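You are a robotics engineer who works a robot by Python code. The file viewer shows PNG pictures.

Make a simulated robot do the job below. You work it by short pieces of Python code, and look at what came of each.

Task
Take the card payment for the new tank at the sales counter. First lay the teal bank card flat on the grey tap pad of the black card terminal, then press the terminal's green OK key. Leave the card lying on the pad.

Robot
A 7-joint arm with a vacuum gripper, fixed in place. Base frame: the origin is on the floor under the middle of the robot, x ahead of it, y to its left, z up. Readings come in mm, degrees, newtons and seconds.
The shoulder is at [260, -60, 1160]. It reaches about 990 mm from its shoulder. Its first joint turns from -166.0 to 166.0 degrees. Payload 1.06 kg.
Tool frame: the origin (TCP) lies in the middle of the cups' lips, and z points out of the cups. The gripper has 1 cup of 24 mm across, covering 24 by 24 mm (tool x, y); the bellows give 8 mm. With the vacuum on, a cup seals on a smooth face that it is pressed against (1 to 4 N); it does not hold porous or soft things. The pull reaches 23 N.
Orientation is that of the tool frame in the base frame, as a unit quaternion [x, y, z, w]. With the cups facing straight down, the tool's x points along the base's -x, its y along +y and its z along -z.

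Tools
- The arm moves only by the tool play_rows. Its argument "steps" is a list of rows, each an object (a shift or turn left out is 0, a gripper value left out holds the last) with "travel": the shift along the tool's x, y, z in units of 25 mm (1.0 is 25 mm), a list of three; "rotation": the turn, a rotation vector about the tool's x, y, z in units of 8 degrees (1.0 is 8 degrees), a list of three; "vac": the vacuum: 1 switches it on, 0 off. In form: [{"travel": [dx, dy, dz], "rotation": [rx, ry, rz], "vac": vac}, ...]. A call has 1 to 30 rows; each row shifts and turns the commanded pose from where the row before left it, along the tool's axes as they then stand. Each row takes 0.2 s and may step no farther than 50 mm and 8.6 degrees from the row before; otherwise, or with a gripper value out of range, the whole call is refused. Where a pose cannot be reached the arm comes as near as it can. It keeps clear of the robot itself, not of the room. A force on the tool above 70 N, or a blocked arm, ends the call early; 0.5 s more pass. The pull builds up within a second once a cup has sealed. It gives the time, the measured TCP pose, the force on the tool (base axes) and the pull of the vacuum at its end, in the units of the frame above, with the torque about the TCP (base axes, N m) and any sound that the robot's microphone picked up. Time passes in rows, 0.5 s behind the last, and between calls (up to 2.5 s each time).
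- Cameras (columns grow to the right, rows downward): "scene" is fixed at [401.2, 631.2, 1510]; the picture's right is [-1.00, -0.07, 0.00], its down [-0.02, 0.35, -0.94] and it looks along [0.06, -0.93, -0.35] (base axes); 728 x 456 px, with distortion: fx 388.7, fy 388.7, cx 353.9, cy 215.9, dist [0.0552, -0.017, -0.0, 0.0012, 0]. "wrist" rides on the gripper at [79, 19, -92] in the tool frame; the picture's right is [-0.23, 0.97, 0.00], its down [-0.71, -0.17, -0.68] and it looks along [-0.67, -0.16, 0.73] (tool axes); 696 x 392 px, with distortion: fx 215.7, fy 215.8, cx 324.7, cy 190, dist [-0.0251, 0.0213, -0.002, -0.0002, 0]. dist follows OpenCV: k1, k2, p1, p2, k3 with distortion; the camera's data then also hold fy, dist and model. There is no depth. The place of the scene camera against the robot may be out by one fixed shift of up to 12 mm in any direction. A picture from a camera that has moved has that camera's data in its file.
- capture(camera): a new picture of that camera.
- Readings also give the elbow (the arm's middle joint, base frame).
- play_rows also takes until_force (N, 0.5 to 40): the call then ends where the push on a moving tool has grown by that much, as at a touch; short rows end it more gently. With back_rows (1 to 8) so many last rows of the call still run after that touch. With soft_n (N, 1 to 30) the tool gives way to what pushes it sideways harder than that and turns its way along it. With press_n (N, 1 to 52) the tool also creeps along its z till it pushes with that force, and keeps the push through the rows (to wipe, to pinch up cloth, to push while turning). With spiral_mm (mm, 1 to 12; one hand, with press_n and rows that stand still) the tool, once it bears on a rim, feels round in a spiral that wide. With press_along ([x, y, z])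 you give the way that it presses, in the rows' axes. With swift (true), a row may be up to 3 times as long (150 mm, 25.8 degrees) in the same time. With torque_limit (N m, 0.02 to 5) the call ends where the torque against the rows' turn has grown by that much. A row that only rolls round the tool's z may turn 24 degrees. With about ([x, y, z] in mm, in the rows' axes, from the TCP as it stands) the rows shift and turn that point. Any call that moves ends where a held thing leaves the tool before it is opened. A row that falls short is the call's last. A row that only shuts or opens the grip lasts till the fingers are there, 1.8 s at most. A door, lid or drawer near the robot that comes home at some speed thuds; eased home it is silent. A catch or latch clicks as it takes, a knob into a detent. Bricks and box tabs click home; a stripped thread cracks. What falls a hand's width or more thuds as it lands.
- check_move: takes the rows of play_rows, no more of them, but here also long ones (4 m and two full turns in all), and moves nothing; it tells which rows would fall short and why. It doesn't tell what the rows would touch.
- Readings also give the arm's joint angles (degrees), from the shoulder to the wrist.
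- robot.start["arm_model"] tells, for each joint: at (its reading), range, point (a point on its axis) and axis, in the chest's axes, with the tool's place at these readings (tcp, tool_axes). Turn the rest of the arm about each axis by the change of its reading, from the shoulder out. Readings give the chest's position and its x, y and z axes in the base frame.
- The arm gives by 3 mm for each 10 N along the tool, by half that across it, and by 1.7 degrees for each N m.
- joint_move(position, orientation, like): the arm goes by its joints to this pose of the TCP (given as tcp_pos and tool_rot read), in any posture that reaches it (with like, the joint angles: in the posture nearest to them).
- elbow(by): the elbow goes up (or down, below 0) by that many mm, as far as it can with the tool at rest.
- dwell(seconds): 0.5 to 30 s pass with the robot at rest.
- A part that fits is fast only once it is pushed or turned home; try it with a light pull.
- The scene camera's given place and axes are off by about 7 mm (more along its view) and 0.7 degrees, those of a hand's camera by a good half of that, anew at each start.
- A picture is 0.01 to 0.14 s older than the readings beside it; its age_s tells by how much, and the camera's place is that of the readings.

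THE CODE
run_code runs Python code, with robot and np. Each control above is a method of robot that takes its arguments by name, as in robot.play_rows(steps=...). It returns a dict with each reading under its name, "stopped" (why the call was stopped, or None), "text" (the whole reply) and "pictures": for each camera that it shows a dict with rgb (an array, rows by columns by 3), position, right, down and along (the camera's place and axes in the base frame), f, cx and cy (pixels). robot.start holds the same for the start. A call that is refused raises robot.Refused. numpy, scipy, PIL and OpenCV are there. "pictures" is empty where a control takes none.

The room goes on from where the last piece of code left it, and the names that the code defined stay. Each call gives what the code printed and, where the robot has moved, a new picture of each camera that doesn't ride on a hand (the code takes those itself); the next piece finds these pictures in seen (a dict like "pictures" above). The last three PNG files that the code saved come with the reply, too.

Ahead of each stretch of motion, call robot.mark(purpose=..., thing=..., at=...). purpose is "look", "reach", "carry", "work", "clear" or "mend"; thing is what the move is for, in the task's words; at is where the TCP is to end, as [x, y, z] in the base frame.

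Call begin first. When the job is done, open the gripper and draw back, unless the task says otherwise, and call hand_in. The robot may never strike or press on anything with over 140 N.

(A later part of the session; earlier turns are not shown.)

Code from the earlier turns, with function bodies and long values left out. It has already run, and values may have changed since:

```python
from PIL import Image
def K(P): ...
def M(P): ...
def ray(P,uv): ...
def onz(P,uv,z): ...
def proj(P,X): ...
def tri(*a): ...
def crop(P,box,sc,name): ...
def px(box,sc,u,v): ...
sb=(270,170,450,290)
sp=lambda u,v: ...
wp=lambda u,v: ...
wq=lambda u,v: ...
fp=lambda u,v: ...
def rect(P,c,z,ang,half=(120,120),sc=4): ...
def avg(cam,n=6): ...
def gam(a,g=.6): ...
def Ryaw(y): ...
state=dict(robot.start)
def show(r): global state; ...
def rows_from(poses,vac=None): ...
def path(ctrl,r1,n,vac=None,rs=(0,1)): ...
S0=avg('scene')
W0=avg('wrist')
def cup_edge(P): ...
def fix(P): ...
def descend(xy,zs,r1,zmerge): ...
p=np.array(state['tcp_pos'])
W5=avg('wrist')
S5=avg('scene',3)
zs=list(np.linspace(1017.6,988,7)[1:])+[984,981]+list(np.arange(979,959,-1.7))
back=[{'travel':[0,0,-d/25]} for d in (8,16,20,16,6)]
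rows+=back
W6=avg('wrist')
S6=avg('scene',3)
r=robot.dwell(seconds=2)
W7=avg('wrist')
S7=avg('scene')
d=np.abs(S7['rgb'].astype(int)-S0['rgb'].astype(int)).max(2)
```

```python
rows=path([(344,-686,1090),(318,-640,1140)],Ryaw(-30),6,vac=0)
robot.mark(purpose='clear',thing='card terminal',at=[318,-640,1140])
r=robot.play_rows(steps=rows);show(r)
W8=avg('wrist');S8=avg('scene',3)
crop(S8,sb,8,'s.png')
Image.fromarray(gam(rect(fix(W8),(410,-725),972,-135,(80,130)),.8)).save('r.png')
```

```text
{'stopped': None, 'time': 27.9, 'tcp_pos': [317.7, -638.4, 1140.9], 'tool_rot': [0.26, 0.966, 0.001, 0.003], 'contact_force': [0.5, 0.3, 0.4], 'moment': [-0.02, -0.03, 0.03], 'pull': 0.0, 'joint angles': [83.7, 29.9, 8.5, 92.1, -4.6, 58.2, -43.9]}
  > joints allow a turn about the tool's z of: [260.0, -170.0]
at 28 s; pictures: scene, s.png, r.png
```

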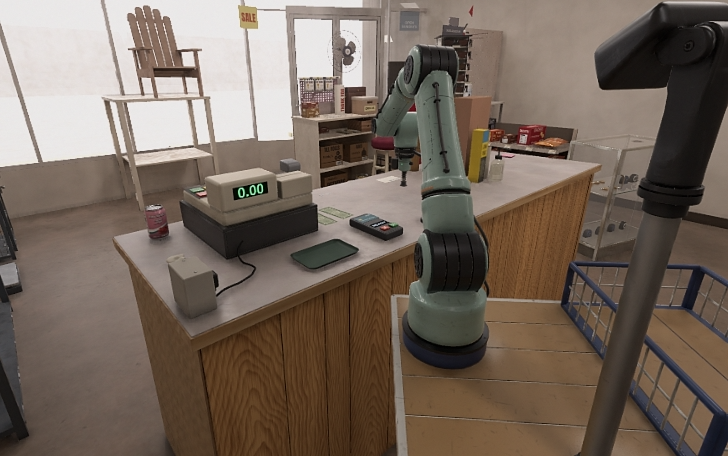

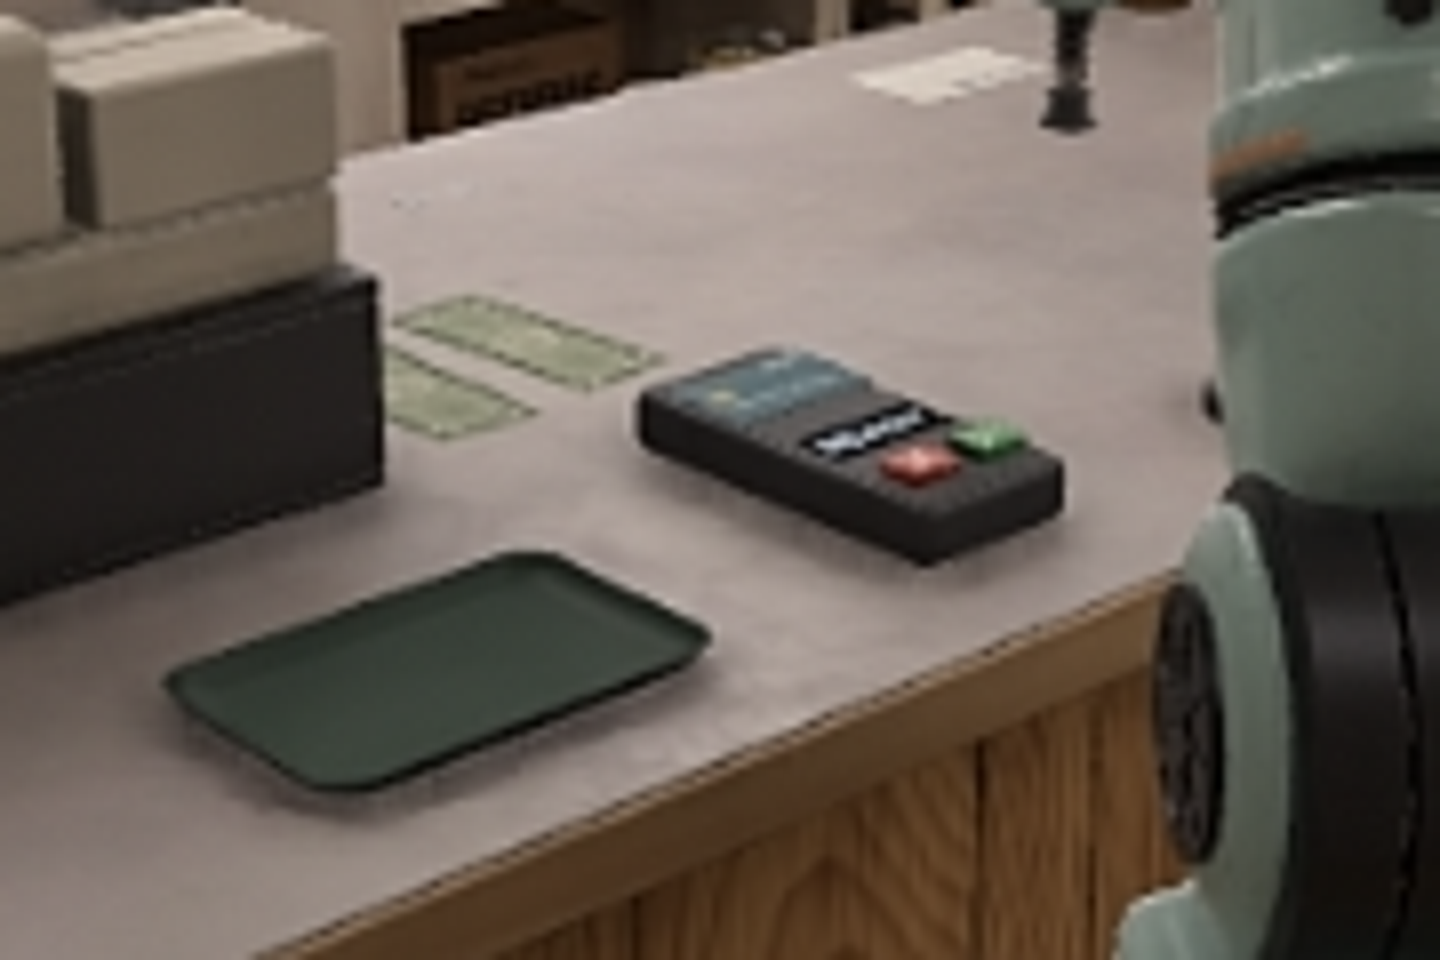

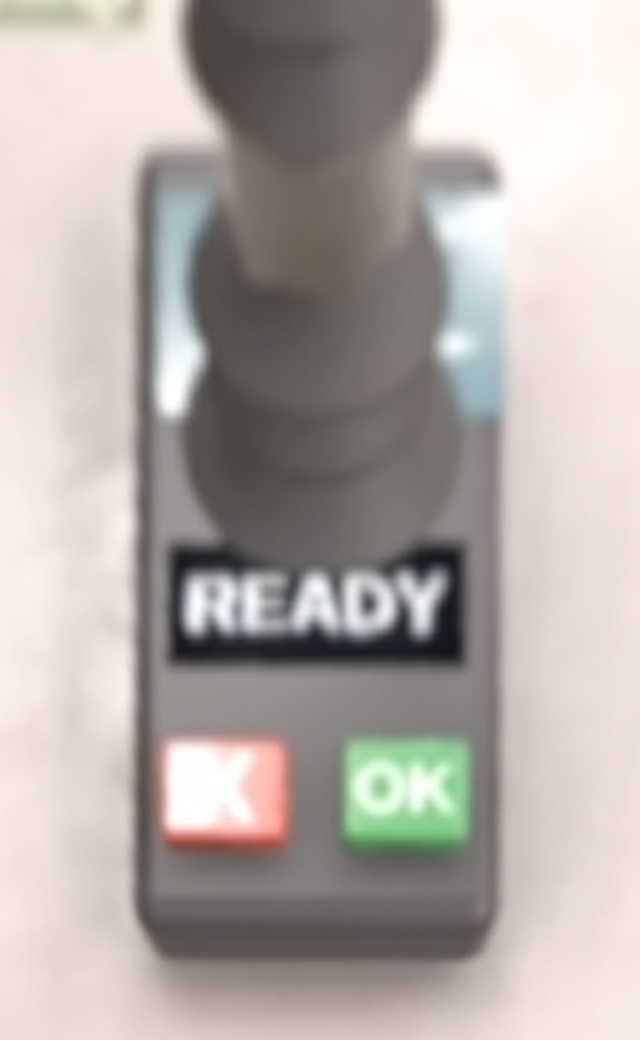

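Request:
hand_in()

```text
Handed in.
```

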